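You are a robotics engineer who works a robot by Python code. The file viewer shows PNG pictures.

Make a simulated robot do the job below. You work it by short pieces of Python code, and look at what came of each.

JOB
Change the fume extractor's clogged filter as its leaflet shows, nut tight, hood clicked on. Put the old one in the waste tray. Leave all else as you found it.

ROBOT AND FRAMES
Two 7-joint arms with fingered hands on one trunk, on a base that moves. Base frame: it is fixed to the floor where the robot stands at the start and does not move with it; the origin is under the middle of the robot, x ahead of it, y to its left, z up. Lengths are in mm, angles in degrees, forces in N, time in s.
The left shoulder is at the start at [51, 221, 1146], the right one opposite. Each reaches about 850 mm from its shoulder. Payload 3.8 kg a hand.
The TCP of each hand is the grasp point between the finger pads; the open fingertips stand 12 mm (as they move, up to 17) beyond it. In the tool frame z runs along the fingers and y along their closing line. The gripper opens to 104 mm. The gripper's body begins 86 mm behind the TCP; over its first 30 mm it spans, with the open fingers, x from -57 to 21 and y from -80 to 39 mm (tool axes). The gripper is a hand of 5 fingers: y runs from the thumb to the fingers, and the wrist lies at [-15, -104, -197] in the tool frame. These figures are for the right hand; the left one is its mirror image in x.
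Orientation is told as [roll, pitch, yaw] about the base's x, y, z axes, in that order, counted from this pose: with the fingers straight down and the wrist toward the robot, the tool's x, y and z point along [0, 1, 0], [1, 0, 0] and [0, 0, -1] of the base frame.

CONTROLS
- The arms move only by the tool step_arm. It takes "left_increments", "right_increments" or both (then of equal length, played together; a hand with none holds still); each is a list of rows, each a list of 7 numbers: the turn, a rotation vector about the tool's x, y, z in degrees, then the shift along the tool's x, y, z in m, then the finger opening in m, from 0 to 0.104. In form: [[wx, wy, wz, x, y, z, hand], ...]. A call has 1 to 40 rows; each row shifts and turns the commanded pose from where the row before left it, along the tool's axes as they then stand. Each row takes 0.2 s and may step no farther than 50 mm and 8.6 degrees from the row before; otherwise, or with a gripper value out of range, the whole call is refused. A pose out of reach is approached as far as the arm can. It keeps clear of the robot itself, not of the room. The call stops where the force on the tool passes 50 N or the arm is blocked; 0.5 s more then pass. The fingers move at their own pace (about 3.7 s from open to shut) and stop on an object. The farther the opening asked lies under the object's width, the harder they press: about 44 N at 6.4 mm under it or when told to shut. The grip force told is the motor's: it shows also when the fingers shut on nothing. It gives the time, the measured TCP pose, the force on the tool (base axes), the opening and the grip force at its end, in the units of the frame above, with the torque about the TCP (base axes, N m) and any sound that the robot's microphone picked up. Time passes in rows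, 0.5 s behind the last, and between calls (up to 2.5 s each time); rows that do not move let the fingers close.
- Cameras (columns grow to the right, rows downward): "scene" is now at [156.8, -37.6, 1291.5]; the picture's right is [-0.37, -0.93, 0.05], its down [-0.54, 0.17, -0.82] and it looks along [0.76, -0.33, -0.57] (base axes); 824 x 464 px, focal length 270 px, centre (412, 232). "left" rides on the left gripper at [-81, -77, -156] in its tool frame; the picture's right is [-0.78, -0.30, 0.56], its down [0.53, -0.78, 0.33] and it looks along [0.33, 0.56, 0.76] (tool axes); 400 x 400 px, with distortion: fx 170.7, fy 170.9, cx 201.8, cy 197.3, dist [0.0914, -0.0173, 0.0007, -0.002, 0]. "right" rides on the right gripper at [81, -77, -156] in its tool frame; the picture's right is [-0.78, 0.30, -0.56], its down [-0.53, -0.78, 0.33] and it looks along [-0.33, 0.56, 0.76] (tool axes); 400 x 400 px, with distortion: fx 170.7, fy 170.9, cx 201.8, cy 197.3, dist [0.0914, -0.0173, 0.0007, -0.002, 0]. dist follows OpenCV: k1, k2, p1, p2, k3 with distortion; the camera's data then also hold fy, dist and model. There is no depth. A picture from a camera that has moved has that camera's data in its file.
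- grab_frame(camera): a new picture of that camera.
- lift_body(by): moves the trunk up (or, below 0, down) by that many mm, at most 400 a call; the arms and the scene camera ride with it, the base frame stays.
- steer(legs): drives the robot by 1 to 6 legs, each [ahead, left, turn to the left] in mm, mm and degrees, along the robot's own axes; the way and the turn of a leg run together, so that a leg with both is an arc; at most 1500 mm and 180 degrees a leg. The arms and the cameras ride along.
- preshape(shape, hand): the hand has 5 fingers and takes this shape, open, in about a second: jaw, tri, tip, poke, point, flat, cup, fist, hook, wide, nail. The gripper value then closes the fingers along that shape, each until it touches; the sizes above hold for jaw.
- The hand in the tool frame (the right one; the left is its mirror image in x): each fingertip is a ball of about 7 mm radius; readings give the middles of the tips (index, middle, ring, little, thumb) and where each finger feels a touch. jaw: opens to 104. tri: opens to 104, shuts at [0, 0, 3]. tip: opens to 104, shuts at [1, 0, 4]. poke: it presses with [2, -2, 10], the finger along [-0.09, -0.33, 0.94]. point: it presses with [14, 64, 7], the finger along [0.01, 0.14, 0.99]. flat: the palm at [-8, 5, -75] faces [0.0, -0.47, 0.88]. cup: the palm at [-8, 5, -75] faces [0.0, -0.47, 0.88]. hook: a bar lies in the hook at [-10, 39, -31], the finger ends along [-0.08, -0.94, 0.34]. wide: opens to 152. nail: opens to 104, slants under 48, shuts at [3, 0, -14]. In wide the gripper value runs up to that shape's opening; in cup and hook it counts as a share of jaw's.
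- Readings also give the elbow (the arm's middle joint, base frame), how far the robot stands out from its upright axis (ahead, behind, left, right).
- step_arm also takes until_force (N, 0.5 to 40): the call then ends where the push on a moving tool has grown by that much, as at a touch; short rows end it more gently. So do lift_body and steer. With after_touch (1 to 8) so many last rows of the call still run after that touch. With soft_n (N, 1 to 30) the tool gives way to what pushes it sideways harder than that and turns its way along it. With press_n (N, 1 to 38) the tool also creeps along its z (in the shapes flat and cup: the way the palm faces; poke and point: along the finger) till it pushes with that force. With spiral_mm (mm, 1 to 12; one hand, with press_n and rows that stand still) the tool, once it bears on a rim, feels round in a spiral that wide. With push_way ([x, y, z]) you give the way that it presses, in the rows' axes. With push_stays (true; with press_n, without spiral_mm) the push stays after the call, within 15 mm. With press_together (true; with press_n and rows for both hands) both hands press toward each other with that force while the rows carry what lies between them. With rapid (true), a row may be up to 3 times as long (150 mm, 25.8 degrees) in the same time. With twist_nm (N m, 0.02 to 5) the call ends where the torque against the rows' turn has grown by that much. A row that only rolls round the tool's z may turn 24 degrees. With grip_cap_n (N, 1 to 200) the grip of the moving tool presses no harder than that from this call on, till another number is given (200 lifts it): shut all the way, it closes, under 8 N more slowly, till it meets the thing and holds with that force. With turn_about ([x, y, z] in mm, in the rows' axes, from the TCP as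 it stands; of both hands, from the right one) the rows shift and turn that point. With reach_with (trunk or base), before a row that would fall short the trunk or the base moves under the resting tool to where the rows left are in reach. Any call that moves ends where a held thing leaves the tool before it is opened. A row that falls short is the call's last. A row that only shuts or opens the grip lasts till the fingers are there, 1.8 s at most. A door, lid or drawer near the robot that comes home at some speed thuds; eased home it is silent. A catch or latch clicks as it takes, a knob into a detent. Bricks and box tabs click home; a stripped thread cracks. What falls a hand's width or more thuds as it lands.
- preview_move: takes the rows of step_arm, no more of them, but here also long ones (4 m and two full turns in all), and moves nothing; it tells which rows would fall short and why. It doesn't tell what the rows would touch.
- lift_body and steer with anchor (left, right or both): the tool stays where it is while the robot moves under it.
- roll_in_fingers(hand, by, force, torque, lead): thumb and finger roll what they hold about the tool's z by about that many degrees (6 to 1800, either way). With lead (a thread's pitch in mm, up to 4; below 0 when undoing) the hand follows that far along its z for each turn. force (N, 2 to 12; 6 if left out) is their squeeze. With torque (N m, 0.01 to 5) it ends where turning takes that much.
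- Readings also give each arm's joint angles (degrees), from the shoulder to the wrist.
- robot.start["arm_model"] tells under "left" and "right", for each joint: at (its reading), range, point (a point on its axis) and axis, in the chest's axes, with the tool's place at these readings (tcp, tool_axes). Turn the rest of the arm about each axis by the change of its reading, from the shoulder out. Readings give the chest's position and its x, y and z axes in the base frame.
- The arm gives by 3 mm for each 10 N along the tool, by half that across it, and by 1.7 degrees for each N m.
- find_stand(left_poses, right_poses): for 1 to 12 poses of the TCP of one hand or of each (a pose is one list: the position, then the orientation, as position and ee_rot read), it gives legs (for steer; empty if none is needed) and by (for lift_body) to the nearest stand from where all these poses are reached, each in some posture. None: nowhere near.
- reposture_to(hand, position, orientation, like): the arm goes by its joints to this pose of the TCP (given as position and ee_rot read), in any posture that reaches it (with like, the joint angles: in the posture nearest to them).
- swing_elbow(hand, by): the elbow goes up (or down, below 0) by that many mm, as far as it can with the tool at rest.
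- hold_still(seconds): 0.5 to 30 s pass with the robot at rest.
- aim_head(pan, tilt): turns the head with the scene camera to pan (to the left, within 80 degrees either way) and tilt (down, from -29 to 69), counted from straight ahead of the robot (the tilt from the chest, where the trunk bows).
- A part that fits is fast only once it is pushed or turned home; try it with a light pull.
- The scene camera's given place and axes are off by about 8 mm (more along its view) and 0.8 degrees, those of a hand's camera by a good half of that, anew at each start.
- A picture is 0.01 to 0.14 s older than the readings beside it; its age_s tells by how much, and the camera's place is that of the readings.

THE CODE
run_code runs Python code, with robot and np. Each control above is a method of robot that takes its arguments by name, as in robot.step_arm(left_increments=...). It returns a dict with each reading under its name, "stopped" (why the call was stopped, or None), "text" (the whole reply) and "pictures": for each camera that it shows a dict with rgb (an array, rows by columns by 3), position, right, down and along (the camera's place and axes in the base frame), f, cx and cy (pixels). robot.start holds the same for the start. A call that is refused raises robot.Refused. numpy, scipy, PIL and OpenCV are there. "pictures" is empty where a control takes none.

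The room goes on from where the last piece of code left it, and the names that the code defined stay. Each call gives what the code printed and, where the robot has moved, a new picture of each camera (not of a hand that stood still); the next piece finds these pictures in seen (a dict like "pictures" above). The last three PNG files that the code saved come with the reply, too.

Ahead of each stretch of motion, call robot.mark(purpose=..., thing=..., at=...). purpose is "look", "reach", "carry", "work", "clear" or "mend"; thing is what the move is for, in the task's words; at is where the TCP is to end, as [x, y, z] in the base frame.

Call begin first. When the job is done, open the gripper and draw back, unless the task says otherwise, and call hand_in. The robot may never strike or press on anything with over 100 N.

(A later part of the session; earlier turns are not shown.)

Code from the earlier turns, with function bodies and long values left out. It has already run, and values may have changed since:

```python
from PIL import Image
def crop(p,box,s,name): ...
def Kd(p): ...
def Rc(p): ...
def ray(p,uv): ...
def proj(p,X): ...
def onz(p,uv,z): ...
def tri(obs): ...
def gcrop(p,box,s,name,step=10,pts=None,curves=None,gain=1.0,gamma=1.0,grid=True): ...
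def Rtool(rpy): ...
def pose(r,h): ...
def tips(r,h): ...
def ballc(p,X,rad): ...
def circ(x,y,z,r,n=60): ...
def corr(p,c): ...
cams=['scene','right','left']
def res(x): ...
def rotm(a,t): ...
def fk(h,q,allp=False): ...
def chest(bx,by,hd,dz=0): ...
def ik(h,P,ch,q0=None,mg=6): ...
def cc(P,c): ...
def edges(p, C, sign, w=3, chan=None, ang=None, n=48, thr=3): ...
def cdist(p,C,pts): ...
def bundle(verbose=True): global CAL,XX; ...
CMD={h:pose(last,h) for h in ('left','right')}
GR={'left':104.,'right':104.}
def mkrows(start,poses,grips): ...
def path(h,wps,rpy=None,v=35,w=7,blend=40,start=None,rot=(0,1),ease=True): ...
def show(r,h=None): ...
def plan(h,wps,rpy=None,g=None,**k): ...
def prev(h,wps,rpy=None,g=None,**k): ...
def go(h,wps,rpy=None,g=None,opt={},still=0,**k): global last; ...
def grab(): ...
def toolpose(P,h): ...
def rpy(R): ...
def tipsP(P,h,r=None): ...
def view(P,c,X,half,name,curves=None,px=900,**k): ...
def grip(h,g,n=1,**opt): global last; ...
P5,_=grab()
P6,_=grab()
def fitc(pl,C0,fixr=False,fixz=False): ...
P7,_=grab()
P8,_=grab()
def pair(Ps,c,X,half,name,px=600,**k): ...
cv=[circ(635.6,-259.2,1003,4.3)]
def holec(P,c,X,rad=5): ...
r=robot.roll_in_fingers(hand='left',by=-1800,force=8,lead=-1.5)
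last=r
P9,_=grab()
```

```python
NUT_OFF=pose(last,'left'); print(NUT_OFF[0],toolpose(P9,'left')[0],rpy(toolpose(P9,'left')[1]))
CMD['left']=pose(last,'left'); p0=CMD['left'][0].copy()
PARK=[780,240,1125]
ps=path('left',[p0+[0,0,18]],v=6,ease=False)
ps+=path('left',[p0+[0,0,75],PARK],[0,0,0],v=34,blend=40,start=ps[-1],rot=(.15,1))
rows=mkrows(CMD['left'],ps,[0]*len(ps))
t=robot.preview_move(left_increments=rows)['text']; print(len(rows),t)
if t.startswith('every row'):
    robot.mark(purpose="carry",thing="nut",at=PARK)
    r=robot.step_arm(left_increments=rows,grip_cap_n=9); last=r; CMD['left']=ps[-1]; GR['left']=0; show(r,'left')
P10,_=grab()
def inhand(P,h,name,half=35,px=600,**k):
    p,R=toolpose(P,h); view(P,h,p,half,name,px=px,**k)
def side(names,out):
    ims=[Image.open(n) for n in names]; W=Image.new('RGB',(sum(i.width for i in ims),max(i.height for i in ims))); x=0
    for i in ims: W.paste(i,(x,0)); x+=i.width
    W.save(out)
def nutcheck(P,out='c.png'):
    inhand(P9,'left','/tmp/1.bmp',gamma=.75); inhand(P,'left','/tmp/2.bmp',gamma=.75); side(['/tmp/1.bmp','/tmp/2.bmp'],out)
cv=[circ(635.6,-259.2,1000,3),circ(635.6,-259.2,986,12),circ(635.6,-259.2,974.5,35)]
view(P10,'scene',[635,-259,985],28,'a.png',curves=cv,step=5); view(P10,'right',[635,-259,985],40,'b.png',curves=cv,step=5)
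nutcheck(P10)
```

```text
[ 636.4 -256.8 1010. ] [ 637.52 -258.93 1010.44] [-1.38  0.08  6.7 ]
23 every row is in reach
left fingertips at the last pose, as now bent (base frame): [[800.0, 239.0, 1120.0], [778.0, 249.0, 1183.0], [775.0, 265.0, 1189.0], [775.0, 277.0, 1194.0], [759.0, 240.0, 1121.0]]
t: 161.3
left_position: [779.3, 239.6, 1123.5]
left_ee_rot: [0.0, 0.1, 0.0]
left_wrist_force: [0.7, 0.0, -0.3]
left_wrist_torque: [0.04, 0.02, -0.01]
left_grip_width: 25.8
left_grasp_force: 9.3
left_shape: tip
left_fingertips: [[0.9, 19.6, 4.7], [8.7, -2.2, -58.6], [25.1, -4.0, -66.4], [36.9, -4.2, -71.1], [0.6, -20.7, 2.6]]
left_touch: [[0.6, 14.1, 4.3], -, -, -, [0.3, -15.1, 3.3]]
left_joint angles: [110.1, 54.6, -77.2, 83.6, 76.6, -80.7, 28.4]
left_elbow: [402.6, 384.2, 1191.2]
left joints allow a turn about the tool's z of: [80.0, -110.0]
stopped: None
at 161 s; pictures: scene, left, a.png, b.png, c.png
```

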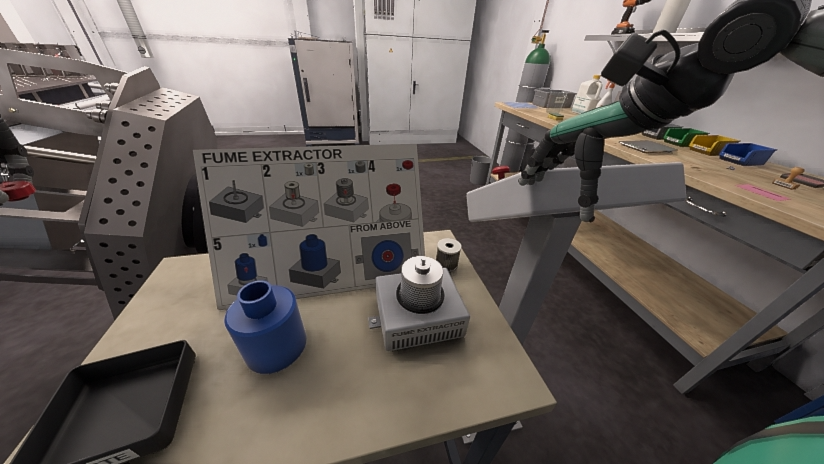

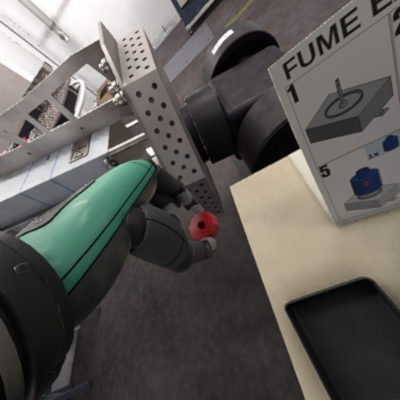

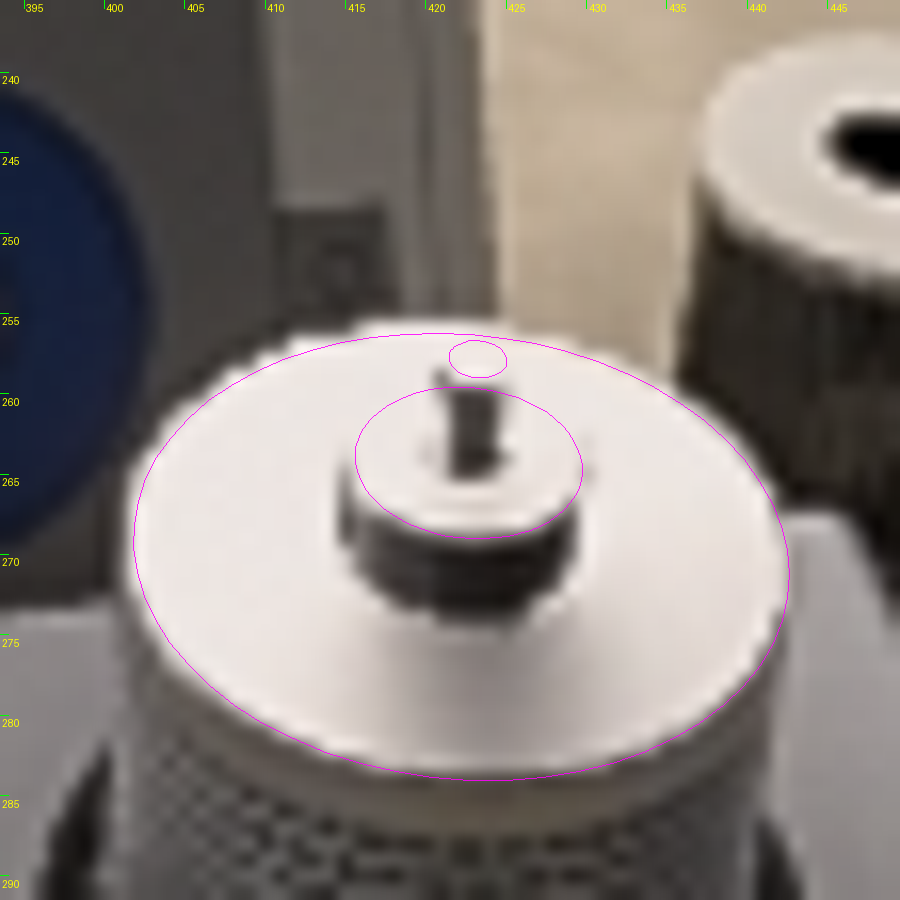

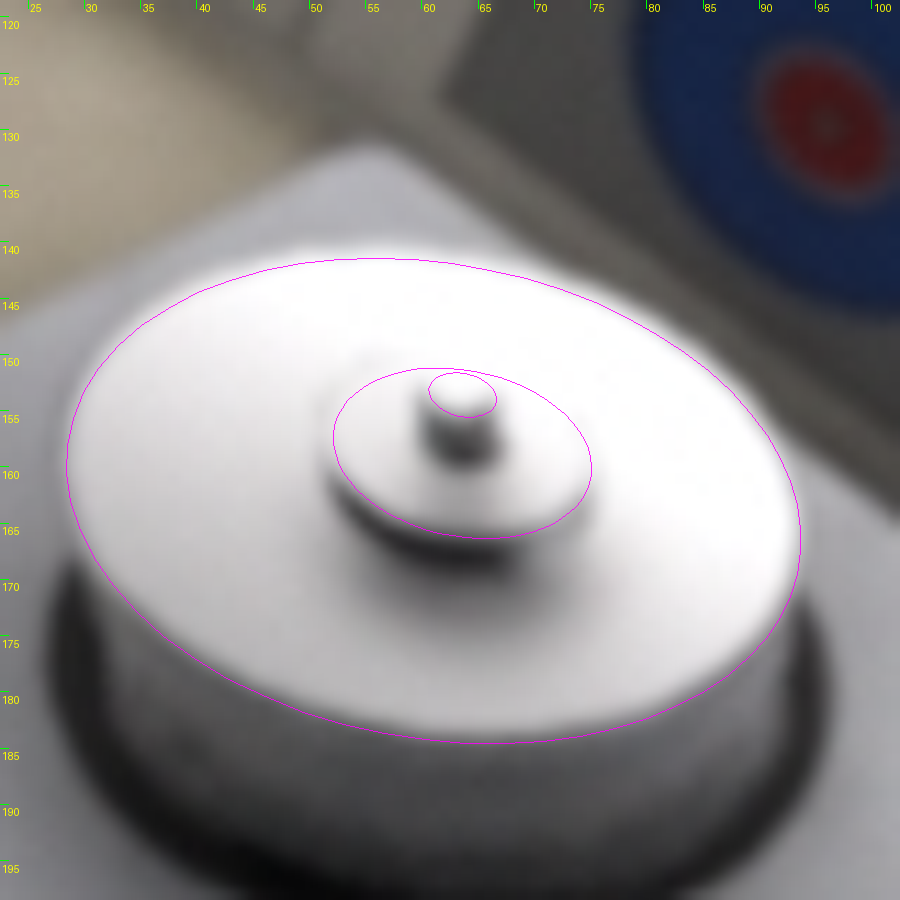

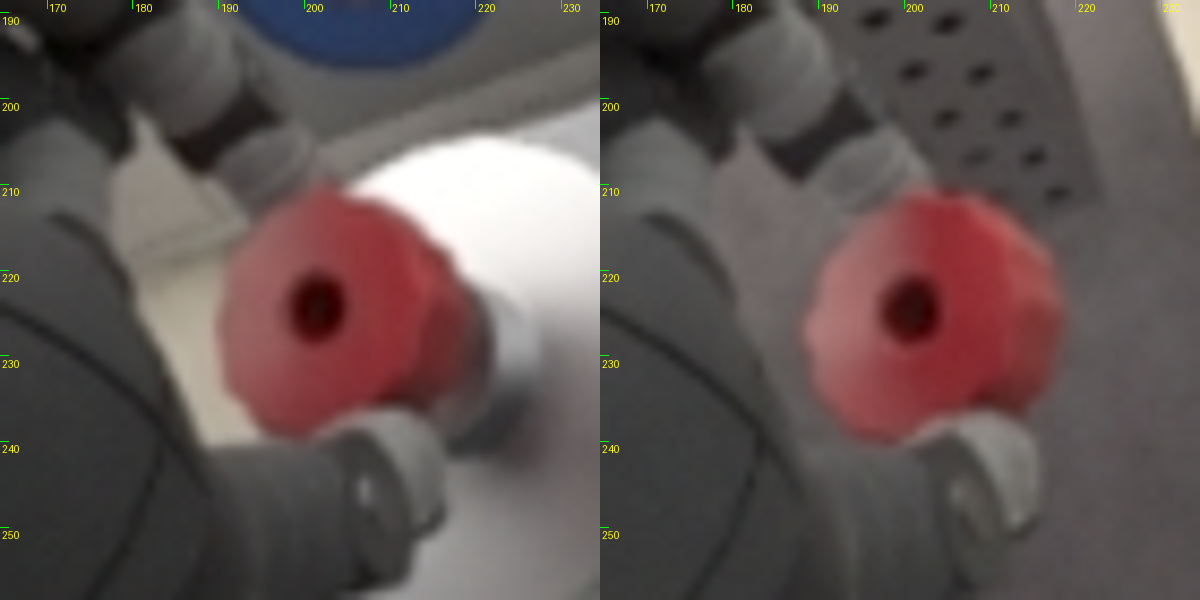

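```python
AX=np.array([635.8,-259.1])
CMD['right']=(np.array([583.6,-435.0,1115.1]),Rtool([0,-.08,0.02]))
prev('right',[[632,-270,1085],[*AX,965],[*AX,1075],[545,-100,1050],[545,-100,908]],[0,0,70],g=92,v=45,blend=1)
prev('right',[[632,-270,1085],[*AX,965],[*AX,1075]],[0,0,35],g=92,v=45,blend=1,rot=(0,.4))
robot.mark(purpose="reach",thing="mesh cage over the filter",at=[636,-259,966])
r=robot.preshape(shape='tri',hand='right'); show(r,'right')
r=go('right',[[634,-265,1075],[*AX,1005]],[0,0,35],g=92,v=28,blend=35)
P11,_=grab()
print(toolpose(P11,'right')[0],rpy(toolpose(P11,'right')[1]))
for c,n,hf in zip(cams[:2],'ab',(55,70)):
    view(P11,c,[635,-258,990],hf,n+'.png',curves=cv+[ballc(cc(P11,c),X,7) for X in tipsP(P11,'right')[[0,1,4]]],gamma=.75,step=10)
nutcheck(P11)
```

```text
19 every row is in reach
right fingertips at the last pose, as now bent (base frame): [[559.0, -44.0, 907.0], [575.0, -49.0, 906.0], [590.0, -54.0, 910.0], [605.0, -62.0, 929.0], [525.0, -156.0, 908.0]]
15 every row is in reach
right fingertips at the last pose, as now bent (base frame): [[679.0, -221.0, 1074.0], [690.0, -235.0, 1073.0], [699.0, -248.0, 1077.0], [707.0, -262.0, 1096.0], [587.0, -293.0, 1075.0]]
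t: 162.2
right_position: [584.6, -434.7, 1116.5]
right_ee_rot: [0.0, -0.1, 0.0]
right_wrist_force: [0.6, 0.3, 0.1]
right_wrist_torque: [-0.01, 0.03, 0.01]
right_grip_width: 102.2
right_grasp_force: 0.0
right_shape: tri
right_fingertips: [[8.9, 58.5, 2.8], [-8.3, 59.9, 3.6], [-24.8, -8.5, -48.2], [-36.3, -9.2, -57.1], [-0.6, -58.5, 1.8]]
right_joint angles: [48.6, 109.4, -17.2, 121.4, 100.3, -68.8, 26.0]
right_elbow: [179.5, -558.5, 1231.5]
stopped: None

t: 164.9
right_position: [636.5, -260.1, 1006.4]
right_ee_rot: [-0.1, 0.1, 35.1]
right_wrist_force: [-0.4, 0.1, -0.2]
right_wrist_torque: [0.01, 0.02, -0.02]
right_grip_width: 90.9
right_grasp_force: 0.1
right_shape: tri
right_fingertips: [[8.3, 53.4, 3.9], [-9.2, 53.6, 3.3], [-25.3, -6.3, -55.2], [-35.8, -8.4, -61.5], [0.5, -54.3, 2.8]]
right_joint angles: [-16.2, 120.1, 26.4, 122.4, 105.3, -38.5, 11.9]
right_elbow: [307.3, -527.1, 1281.8]
right joints allow a turn about the tool's z of: [130.0, -140.0]
stopped: None

[ 636.24 -258.92 1006.8 ] [-0.19 -0.05 34.94]
at 165 s; pictures: scene, right, a.png, b.png, c.png
```

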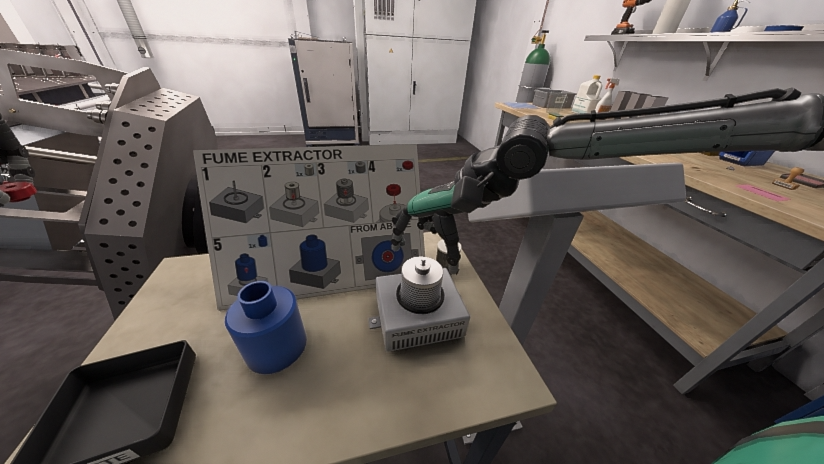

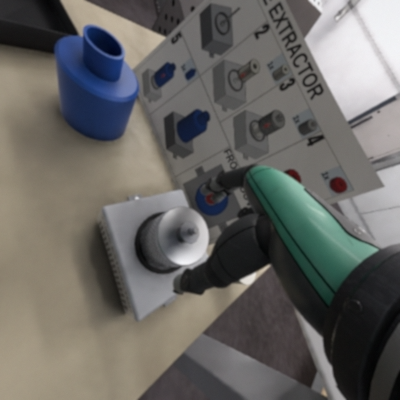

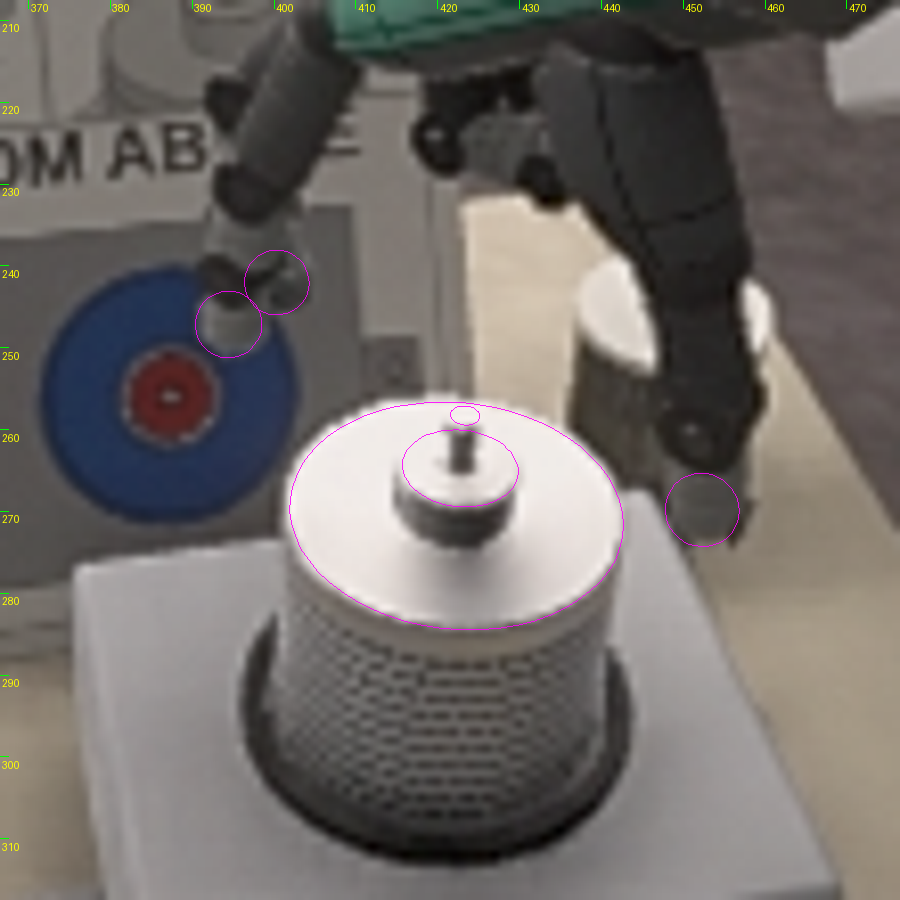

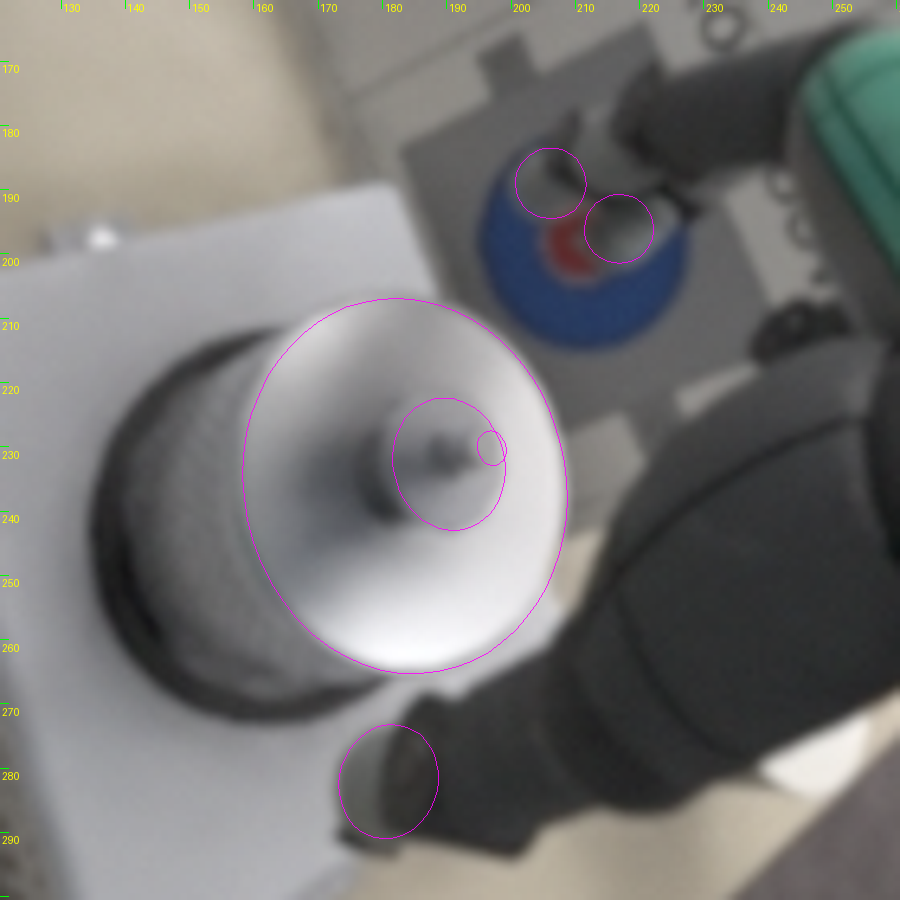

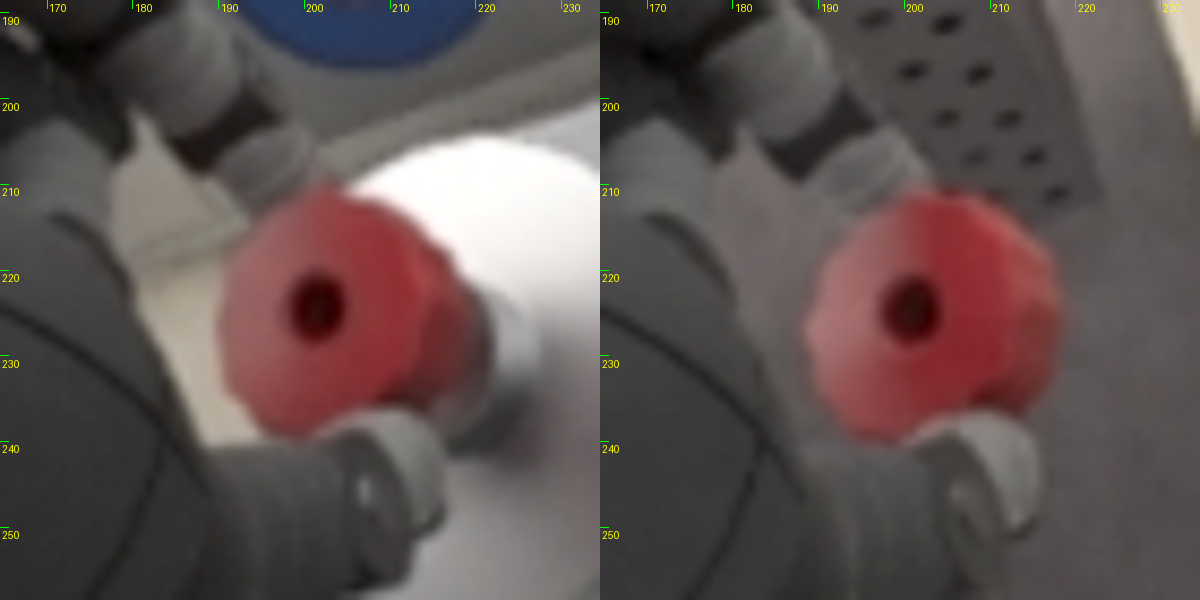

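```python
CMD['right']=(np.array([636.2,-259.4,1006.2]),Rtool([-.1,0,35]))
r=go('right',[[*AX,965]],[0,0,35],g=84,v=15)
r=grip('right',0,1,grip_cap_n=14)
P12,_=grab()
print(toolpose(P12,'right')[0],rpy(toolpose(P12,'right')[1]))
for c,n,hf in zip(cams[:2],'ab',(55,70)):
    view(P12,c,[635,-258,970],hf,n+'.png',curves=cv+[ballc(cc(P12,c),X,7) for X in tipsP(P12,'right')[[0,1,4]]],gamma=.75,step=10)
```

```text
t: 166.5
right_position: [634.9, -259.2, 965.3]
right_ee_rot: [-0.2, 0.0, 34.9]
right_wrist_force: [0.7, -0.1, -0.4]
right_wrist_torque: [-0.01, 0.01, -0.02]
right_grip_width: 83.5
right_grasp_force: 0.0
right_shape: tri
right_fingertips: [[8.4, 48.9, 3.9], [-10.0, 48.6, 4.0], [-25.3, -6.3, -55.2], [-36.3, -7.2, -62.4], [-0.1, -50.2, 3.4]]
right_joint angles: [-20.3, 121.3, 23.3, 123.6, 98.5, -32.1, 16.1]
right_elbow: [317.4, -522.7, 1276.0]
right joints allow a turn about the tool's z of: [140.0, -150.0]
stopped: None

t: 168.0
right_position: [635.0, -259.1, 965.5]
right_ee_rot: [-0.2, 0.0, 34.9]
right_wrist_force: [-0.8, 0.9, -0.2]
right_mean force: [0.15, 0.09, -0.05]
right_wrist_torque: [-0.02, 0.02, 0.02]
right_grip_width: 64.5
right_grasp_force: 14.1
right_shape: tri
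right_fingertips: [[9.3, 41.3, 4.1], [-8.3, 40.5, 3.2], [-24.7, -7.6, -59.7], [-36.7, -8.2, -66.1], [0.8, -38.7, 3.5]]
right_touch: [[8.7, 35.5, 4.7], [-6.4, 36.7, 4.0], -, -, [1.1, -33.1, 3.7]]
right_joint angles: [-20.3, 121.3, 23.3, 123.6, 98.5, -32.2, 16.1]
right_elbow: [317.4, -522.7, 1276.0]
right joints allow a turn about the tool's z of: [140.0, -150.0]
stopped: None

[ 634.69 -258.96  965.89] [-0.16 -0.15 34.87]
at 168 s; pictures: scene, right, a.png, b.png
```

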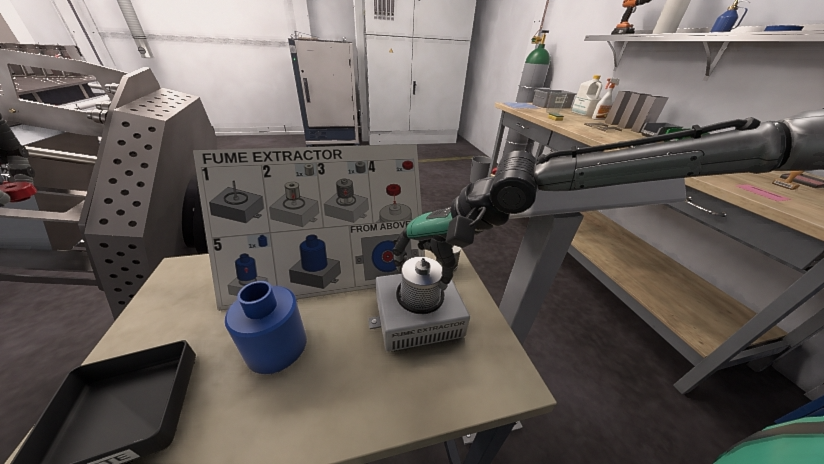

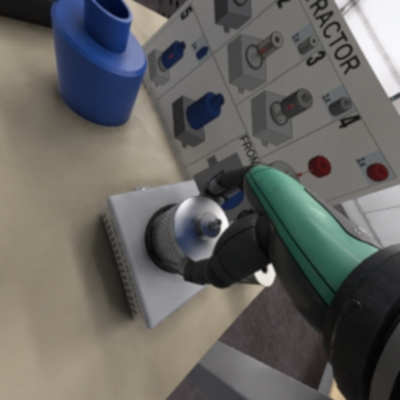

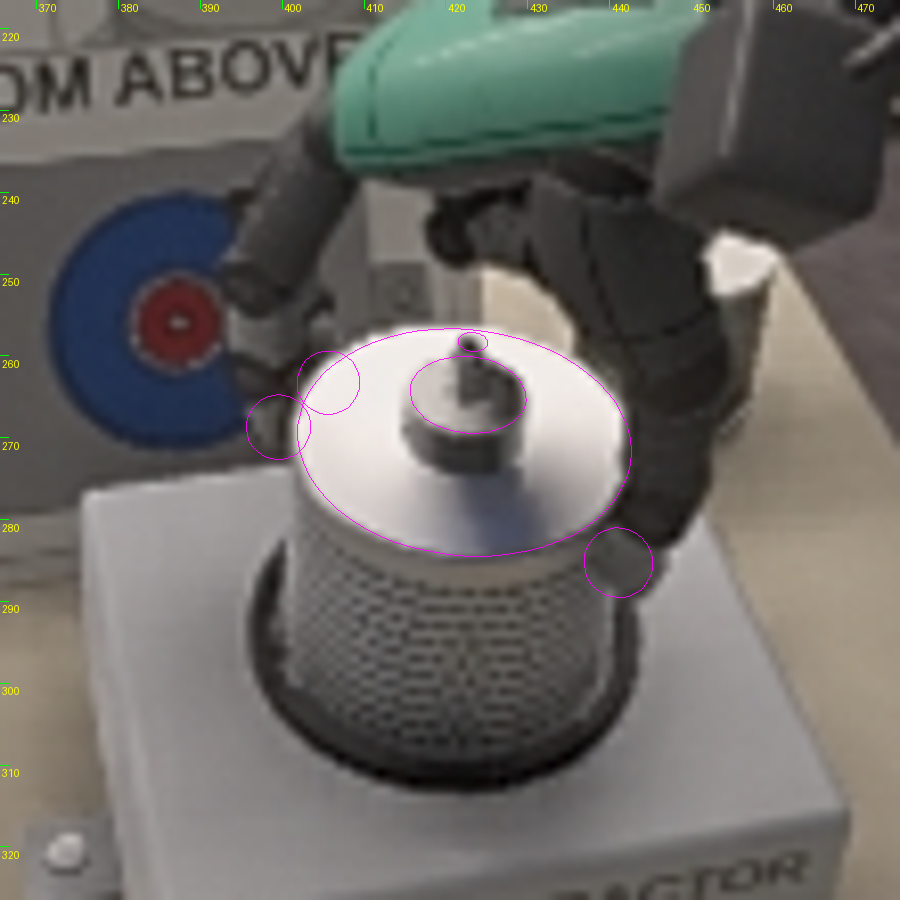

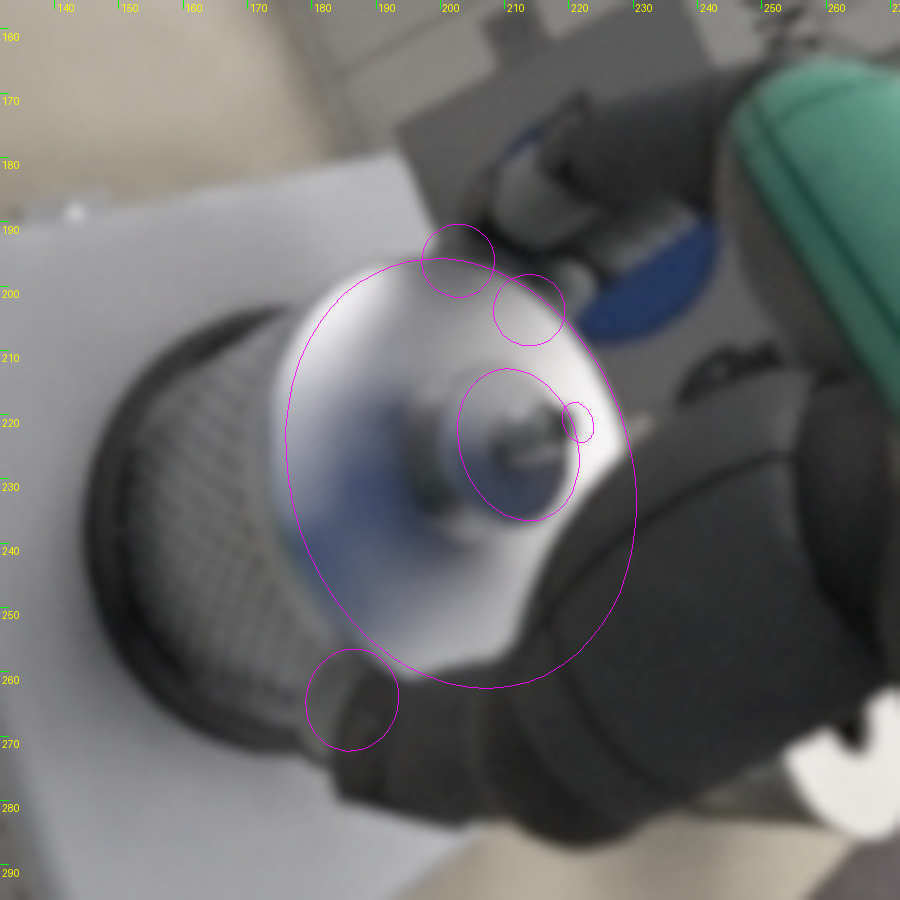

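```python
CAGE_GRASP=CMD['right']
robot.mark(purpose="carry",thing="mesh cage over the filter",at=[545,-100,909])
ps=path('right',[[*AX,995]],v=7.5,ease=False); ps+=path('right',[[*AX,1074]],v=18,start=ps[-1])
r=robot.step_arm(right_increments=mkrows(CMD['right'],ps,[0]*len(ps))); last=r; CMD['right']=ps[-1]; show(r,'right')
P13,_=grab()
print(toolpose(P13,'right')[0],rpy(toolpose(P13,'right')[1]))
cv=[circ(*AX,999,3.5),circ(*AX,970,24),circ(*AX,912,24)]
for c,n,hf in zip(cams[:2],'ab',(60,70)):
    view(P13,c,[635,-258,1000],hf,n+'.png',curves=cv,gamma=.75,step=10)
```

```text
t: 170.8
right_position: [635.7, -258.4, 1074.7]
right_ee_rot: [0.2, 0.2, 34.9]
right_wrist_force: [-0.7, -0.6, -2.0]
right_wrist_torque: [0.0, -0.03, 0.01]
right_grip_width: 64.4
right_grasp_force: 13.7
right_shape: tri
right_fingertips: [[9.3, 41.3, 4.1], [-8.3, 40.5, 3.2], [-25.4, -5.2, -65.2], [-37.3, -6.2, -69.9], [0.8, -38.7, 3.5]]
right_touch: [[9.2, 36.2, 4.0], [-6.8, 36.7, 4.4], -, -, [0.8, -33.6, 3.2]]
right_joint angles: [-11.9, 120.2, 32.7, 118.2, 114.9, -48.3, 7.6]
right_elbow: [293.5, -525.0, 1285.9]
right joints allow a turn about the tool's z of: [120.0, -130.0]
stopped: None

[ 634.51 -258.25 1075.61] [ 0.21  0.05 34.91]
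at 171 s; pictures: scene, right, a.png, b.png
```

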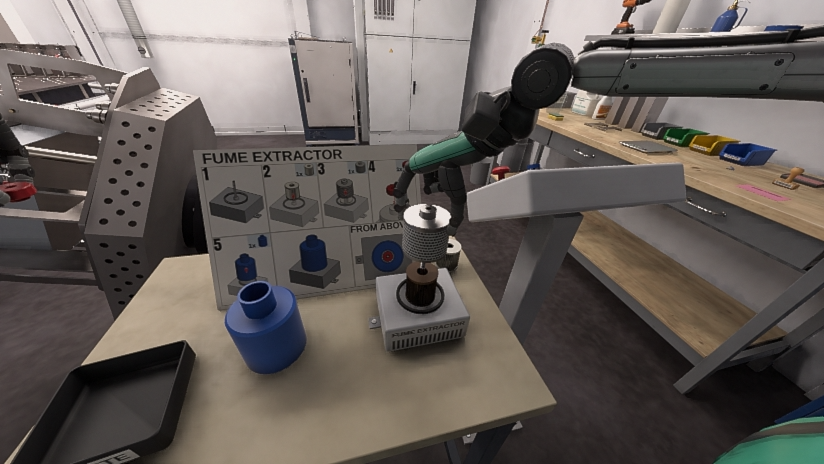

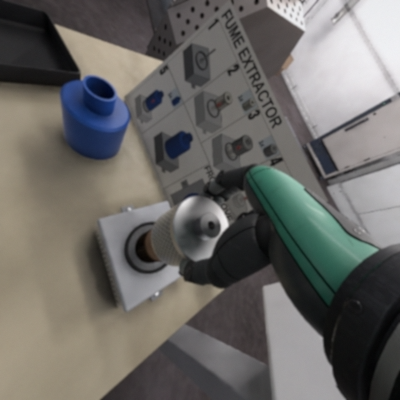

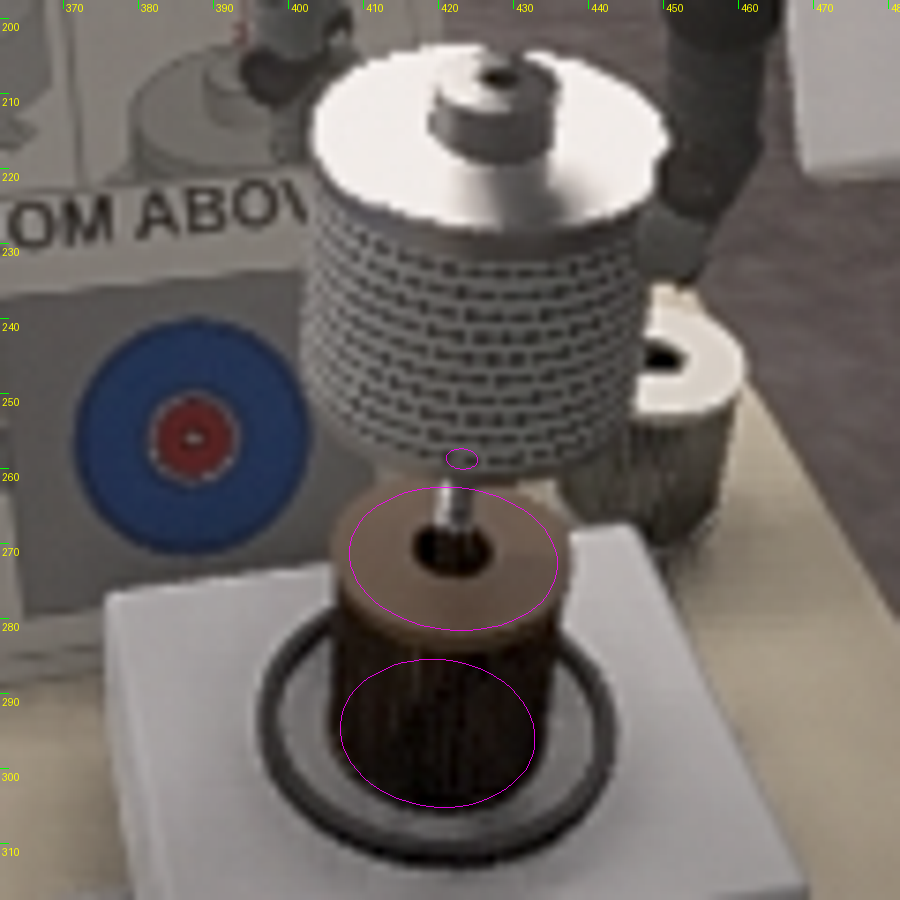

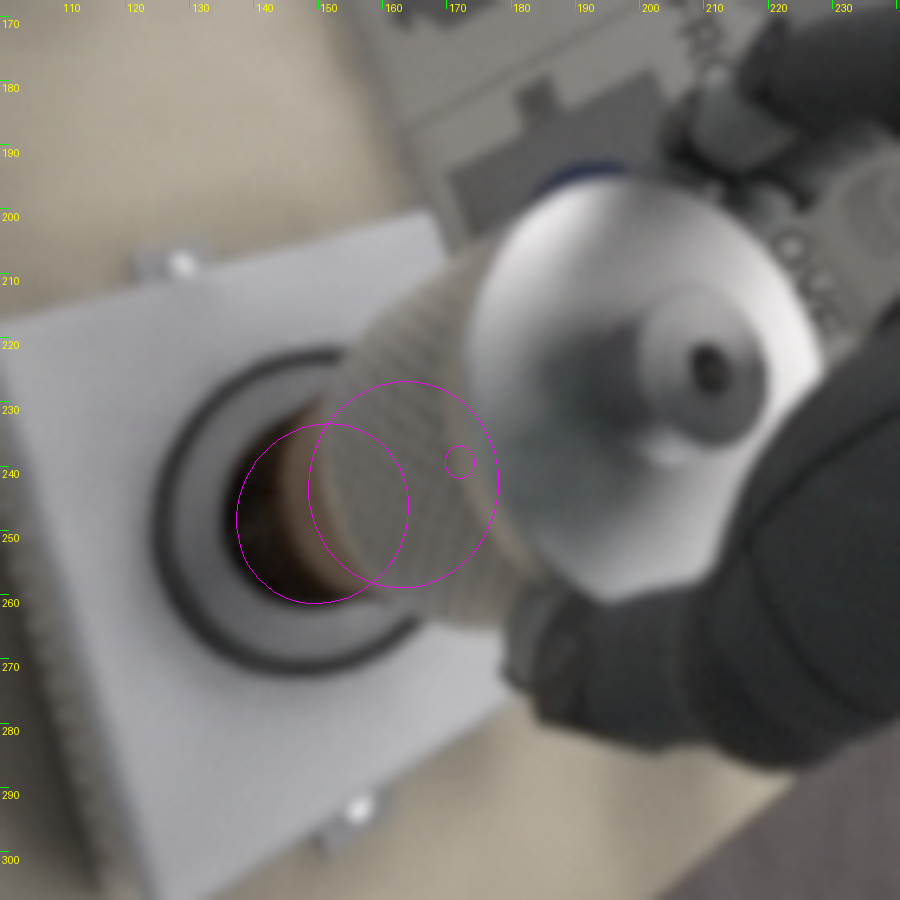

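```python
CP=np.array([545,-100.])
wps=[[*CP,1070],[*CP,918]]
ps,rows=plan('right',wps,[0,0,70],v=28,blend=70,rot=(0,.7))
t=robot.preview_move(right_increments=rows)['text']; print(t)
if t.startswith('every row'):
    r=go('right',wps,[0,0,70],v=28,blend=70,rot=(0,.7))
    if not r['stopped']:
        r=go('right',[[*CP,898]],v=2,ease=False,opt=dict(until_force=2.5))
P14,_=grab()
print(toolpose(P14,'right')[0],rpy(toolpose(P14,'right')[1]))
view(P14,'scene',[*CP,900],70,'a.png',gamma=.75,curves=[circ(*CP,851,35)])
inhand(P13,'right','/tmp/1.bmp',half=60,gamma=.75); inhand(P14,'right','/tmp/2.bmp',half=60,gamma=.75); side(['/tmp/1.bmp','/tmp/2.bmp'],'b.png')
```

```text
every row is in reach
right fingertips at the last pose, as now bent (base frame): [[550.0, -58.0, 915.0], [567.0, -64.0, 915.0], [566.0, -113.0, 984.0], [577.0, -118.0, 989.0], [531.0, -137.0, 916.0]]
t: 174.1
right_position: [544.6, -100.8, 918.3]
right_ee_rot: [0.0, -0.2, 69.9]
right_wrist_force: [1.4, -0.1, -1.4]
right_wrist_torque: [-0.03, 0.01, -0.04]
right_grip_width: 64.4
right_grasp_force: 14.2
right_shape: tri
right_fingertips: [[9.3, 41.3, 4.1], [-8.3, 40.5, 3.2], [-25.4, -4.5, -64.6], [-37.3, -6.2, -69.9], [0.9, -39.3, 3.4]]
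right_touch: [[9.2, 35.6, 3.8], [-6.8, 37.1, 3.5], -, -, [1.0, -34.1, 2.8]]
right_joint angles: [-42.2, 136.4, 43.2, 129.8, 100.3, -23.2, 3.1]
right_elbow: [404.7, -465.7, 1271.2]
right joints allow a turn about the tool's z of: [0.0, -70.0]
stopped: None

t: 176.7
right_position: [544.6, -99.0, 904.2]
right_ee_rot: [0.0, -0.1, 69.9]
right_wrist_force: [-0.4, -0.7, -0.9]
right_wrist_torque: [-0.01, 0.01, 0.0]
right_grip_width: 64.4
right_grasp_force: 14.3
right_shape: tri
right_fingertips: [[8.7, 40.2, 3.4], [-8.3, 40.5, 3.2], [-25.4, -4.5, -64.6], [-37.3, -6.2, -69.9], [-0.3, -39.0, 3.1]]
right_touch: [[9.8, 36.1, 3.8], [-7.2, 36.9, 4.4], -, -, [0.1, -34.1, 3.4]]
right_joint angles: [-44.4, 136.9, 43.1, 129.5, 96.0, -22.3, 6.1]
right_elbow: [410.0, -466.4, 1264.9]
right joints allow a turn about the tool's z of: [0.0, 0.0]
stopped in row 11 (right hand): the force on the tool changed by as much as was asked; the commanded pose now lies on the row's line, as far along as the tool got
stopped: stopped in row 11 (right hand): the force on the tool changed by as much as was asked; the commanded pose now lies on the row's line, as far along as the tool got

[544.13 -99.55 904.48] [ 0.01 -0.25 69.85]
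at 177 s; pictures: scene, right, a.png, b.png
```

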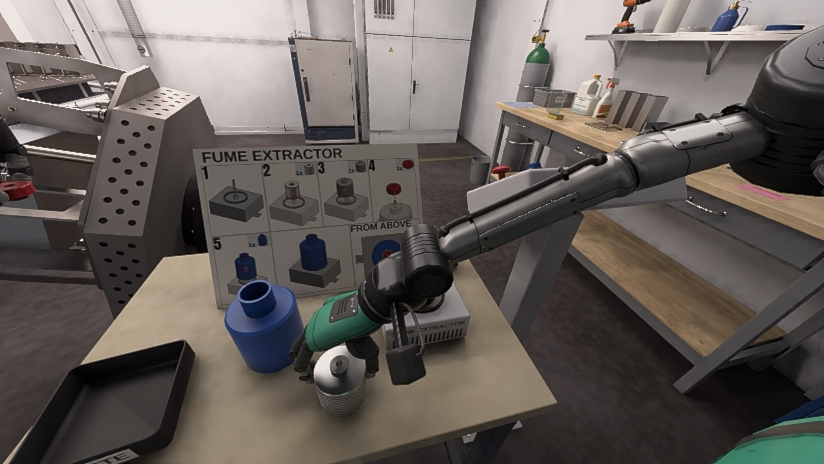

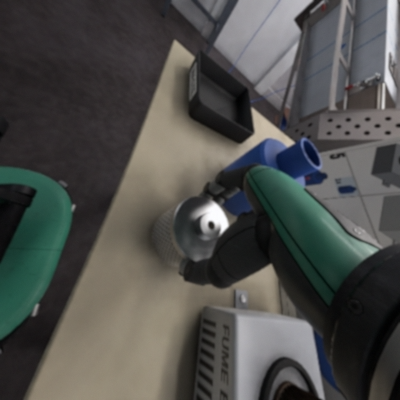

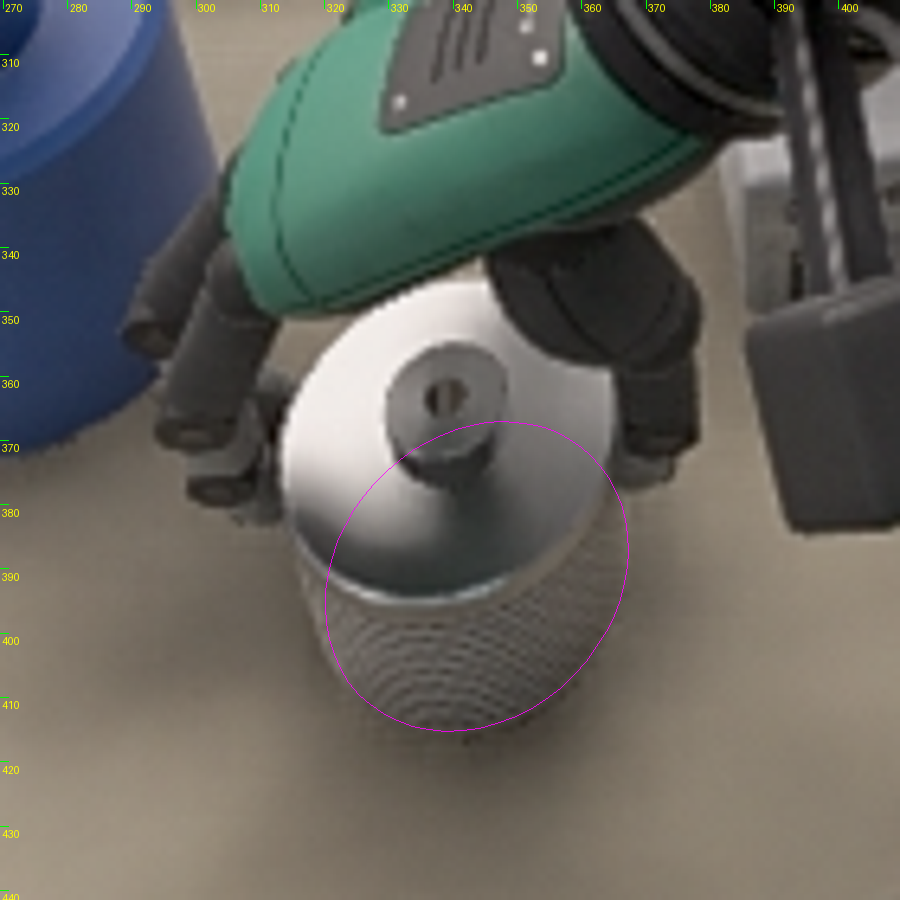

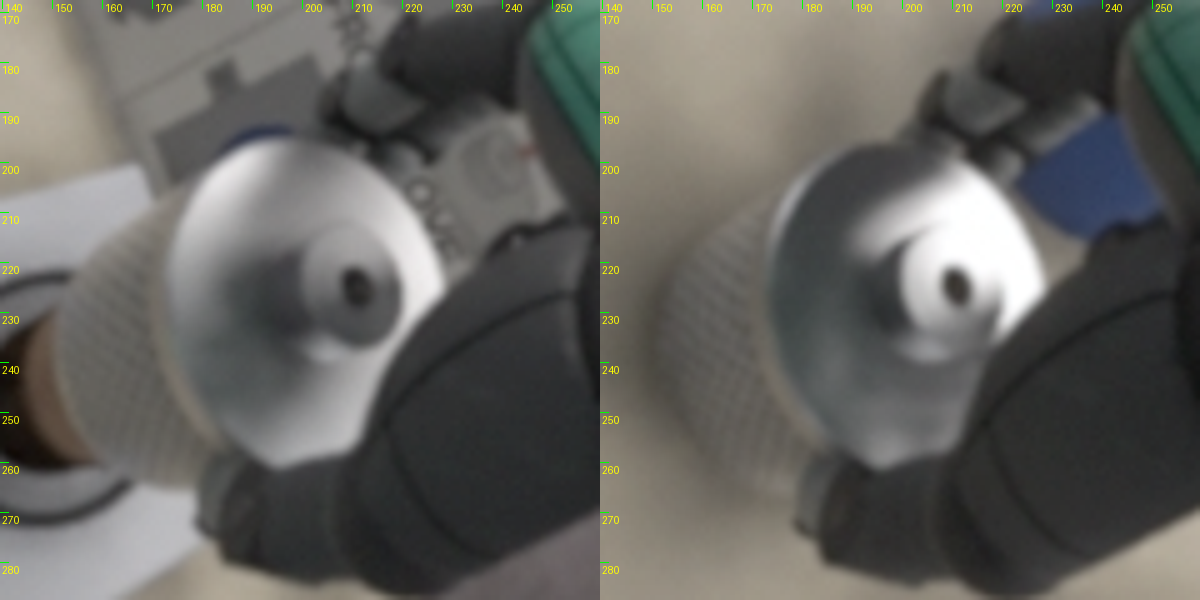

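```python
CAGE_SET=(np.array([545,-100,904.2]),Rtool([0,0,70])); CMD['right']=CAGE_SET
wps=[[*CP,1030],[*AX,1050],[*AX,961]]
ps,rows=plan('right',wps,[0,0,35],g=84,v=26,blend=45,rot=(.25,.8))
t=robot.preview_move(right_increments=rows)['text']; print(len(rows),t)
ps2=path('right',[[*AX,1085],[600,150,1080],[610,182,915]],[0,0,65],start=ps[-1],v=60,rot=(.15,.7))
print(robot.preview_move(right_increments=mkrows(CMD['right'],ps+ps2,[84]*len(ps+ps2)))['text'])
if t.startswith('every row'):
    robot.mark(purpose="clear",thing="mesh cage over the filter",at=[545,-100,904])
    r=grip('right',84,1)
    robot.mark(purpose="reach",thing="clogged filter",at=[636,-259,961])
    gs=[84 if i<5 else 74 for i in range(len(ps))]
    r=robot.step_arm(right_increments=mkrows(CMD['right'],ps,gs)); last=r; CMD['right']=ps[-1]; GR['right']=74; show(r,'right')
    P15,_=grab()
    print(toolpose(P15,'right')[0],rpy(toolpose(P15,'right')[1]))
    cv=[circ(*AX,999,3.5),circ(*AX,971,27.5),circ(*AX,971,9)]
    for c,n,hf in zip(cams[:2],'ab',(50,60)):
        view(P15,c,[635,-258,970],hf,n+'.png',curves=cv,gamma=.75,step=10)
```

```text
17 every row is in reach
right fingertips at the last pose, as now bent (base frame): [[663.0, -229.0, 957.0], [674.0, -243.0, 957.0], [646.0, -282.0, 1026.0], [651.0, -293.0, 1031.0], [603.0, -282.0, 958.0]]
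right hand would fall short: row 25, 26, 27, 28, 29, 30, 31 (row 25: joint 2 at its end (1 is at the shoulder); short by 56.0 mm and 4.0 degrees; another posture of the arm reaches the last pose; with reach_with the robot looks for a place from which the rows are in reach)
right fingertips at the last pose, as now bent (base frame): [[618.0, 222.0, 911.0], [635.0, 215.0, 911.0], [630.0, 168.0, 980.0], [640.0, 161.0, 985.0], [593.0, 146.0, 912.0]]
t: 178.3
right_position: [544.6, -99.2, 903.9]
right_ee_rot: [0.0, -0.2, 69.9]
right_wrist_force: [0.4, -0.1, 1.0]
right_mean force: [-0.24, 0.16, -0.16]
right_wrist_torque: [-0.03, 0.01, 0.01]
right_grip_width: 84.3
right_grasp_force: 0.1
right_shape: tri
right_fingertips: [[8.9, 48.9, 4.3], [-8.9, 49.0, 4.5], [-24.9, -7.4, -58.3], [-37.0, -7.2, -62.5], [0.7, -49.3, 3.6]]
right_joint angles: [-44.4, 136.9, 43.0, 129.5, 95.9, -22.2, 6.0]
right_elbow: [410.0, -466.4, 1264.9]
right joints allow a turn about the tool's z of: [0.0, 0.0]
stopped: None

t: 182.3
right_position: [634.8, -258.4, 960.9]
right_ee_rot: [0.3, 0.0, 35.3]
right_wrist_force: [0.3, 0.8, 0.5]
right_wrist_torque: [0.01, -0.04, -0.04]
right_grip_width: 74.4
right_grasp_force: 0.1
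right_shape: tri
right_fingertips: [[8.8, 43.8, 3.8], [-8.2, 44.3, 3.7], [-25.1, -6.6, -55.1], [-35.5, -8.0, -62.6], [-0.1, -44.8, 3.3]]
right_joint angles: [-30.9, 113.2, 35.7, 123.3, 92.2, -39.5, 16.6]
right_elbow: [315.5, -543.9, 1230.3]
right joints allow a turn about the tool's z of: [140.0, -150.0]
stopped: None

[ 635.1  -258.54  960.88] [ 0.29 -0.24 35.17]
at 182 s; pictures: scene, right, a.png, b.png
```

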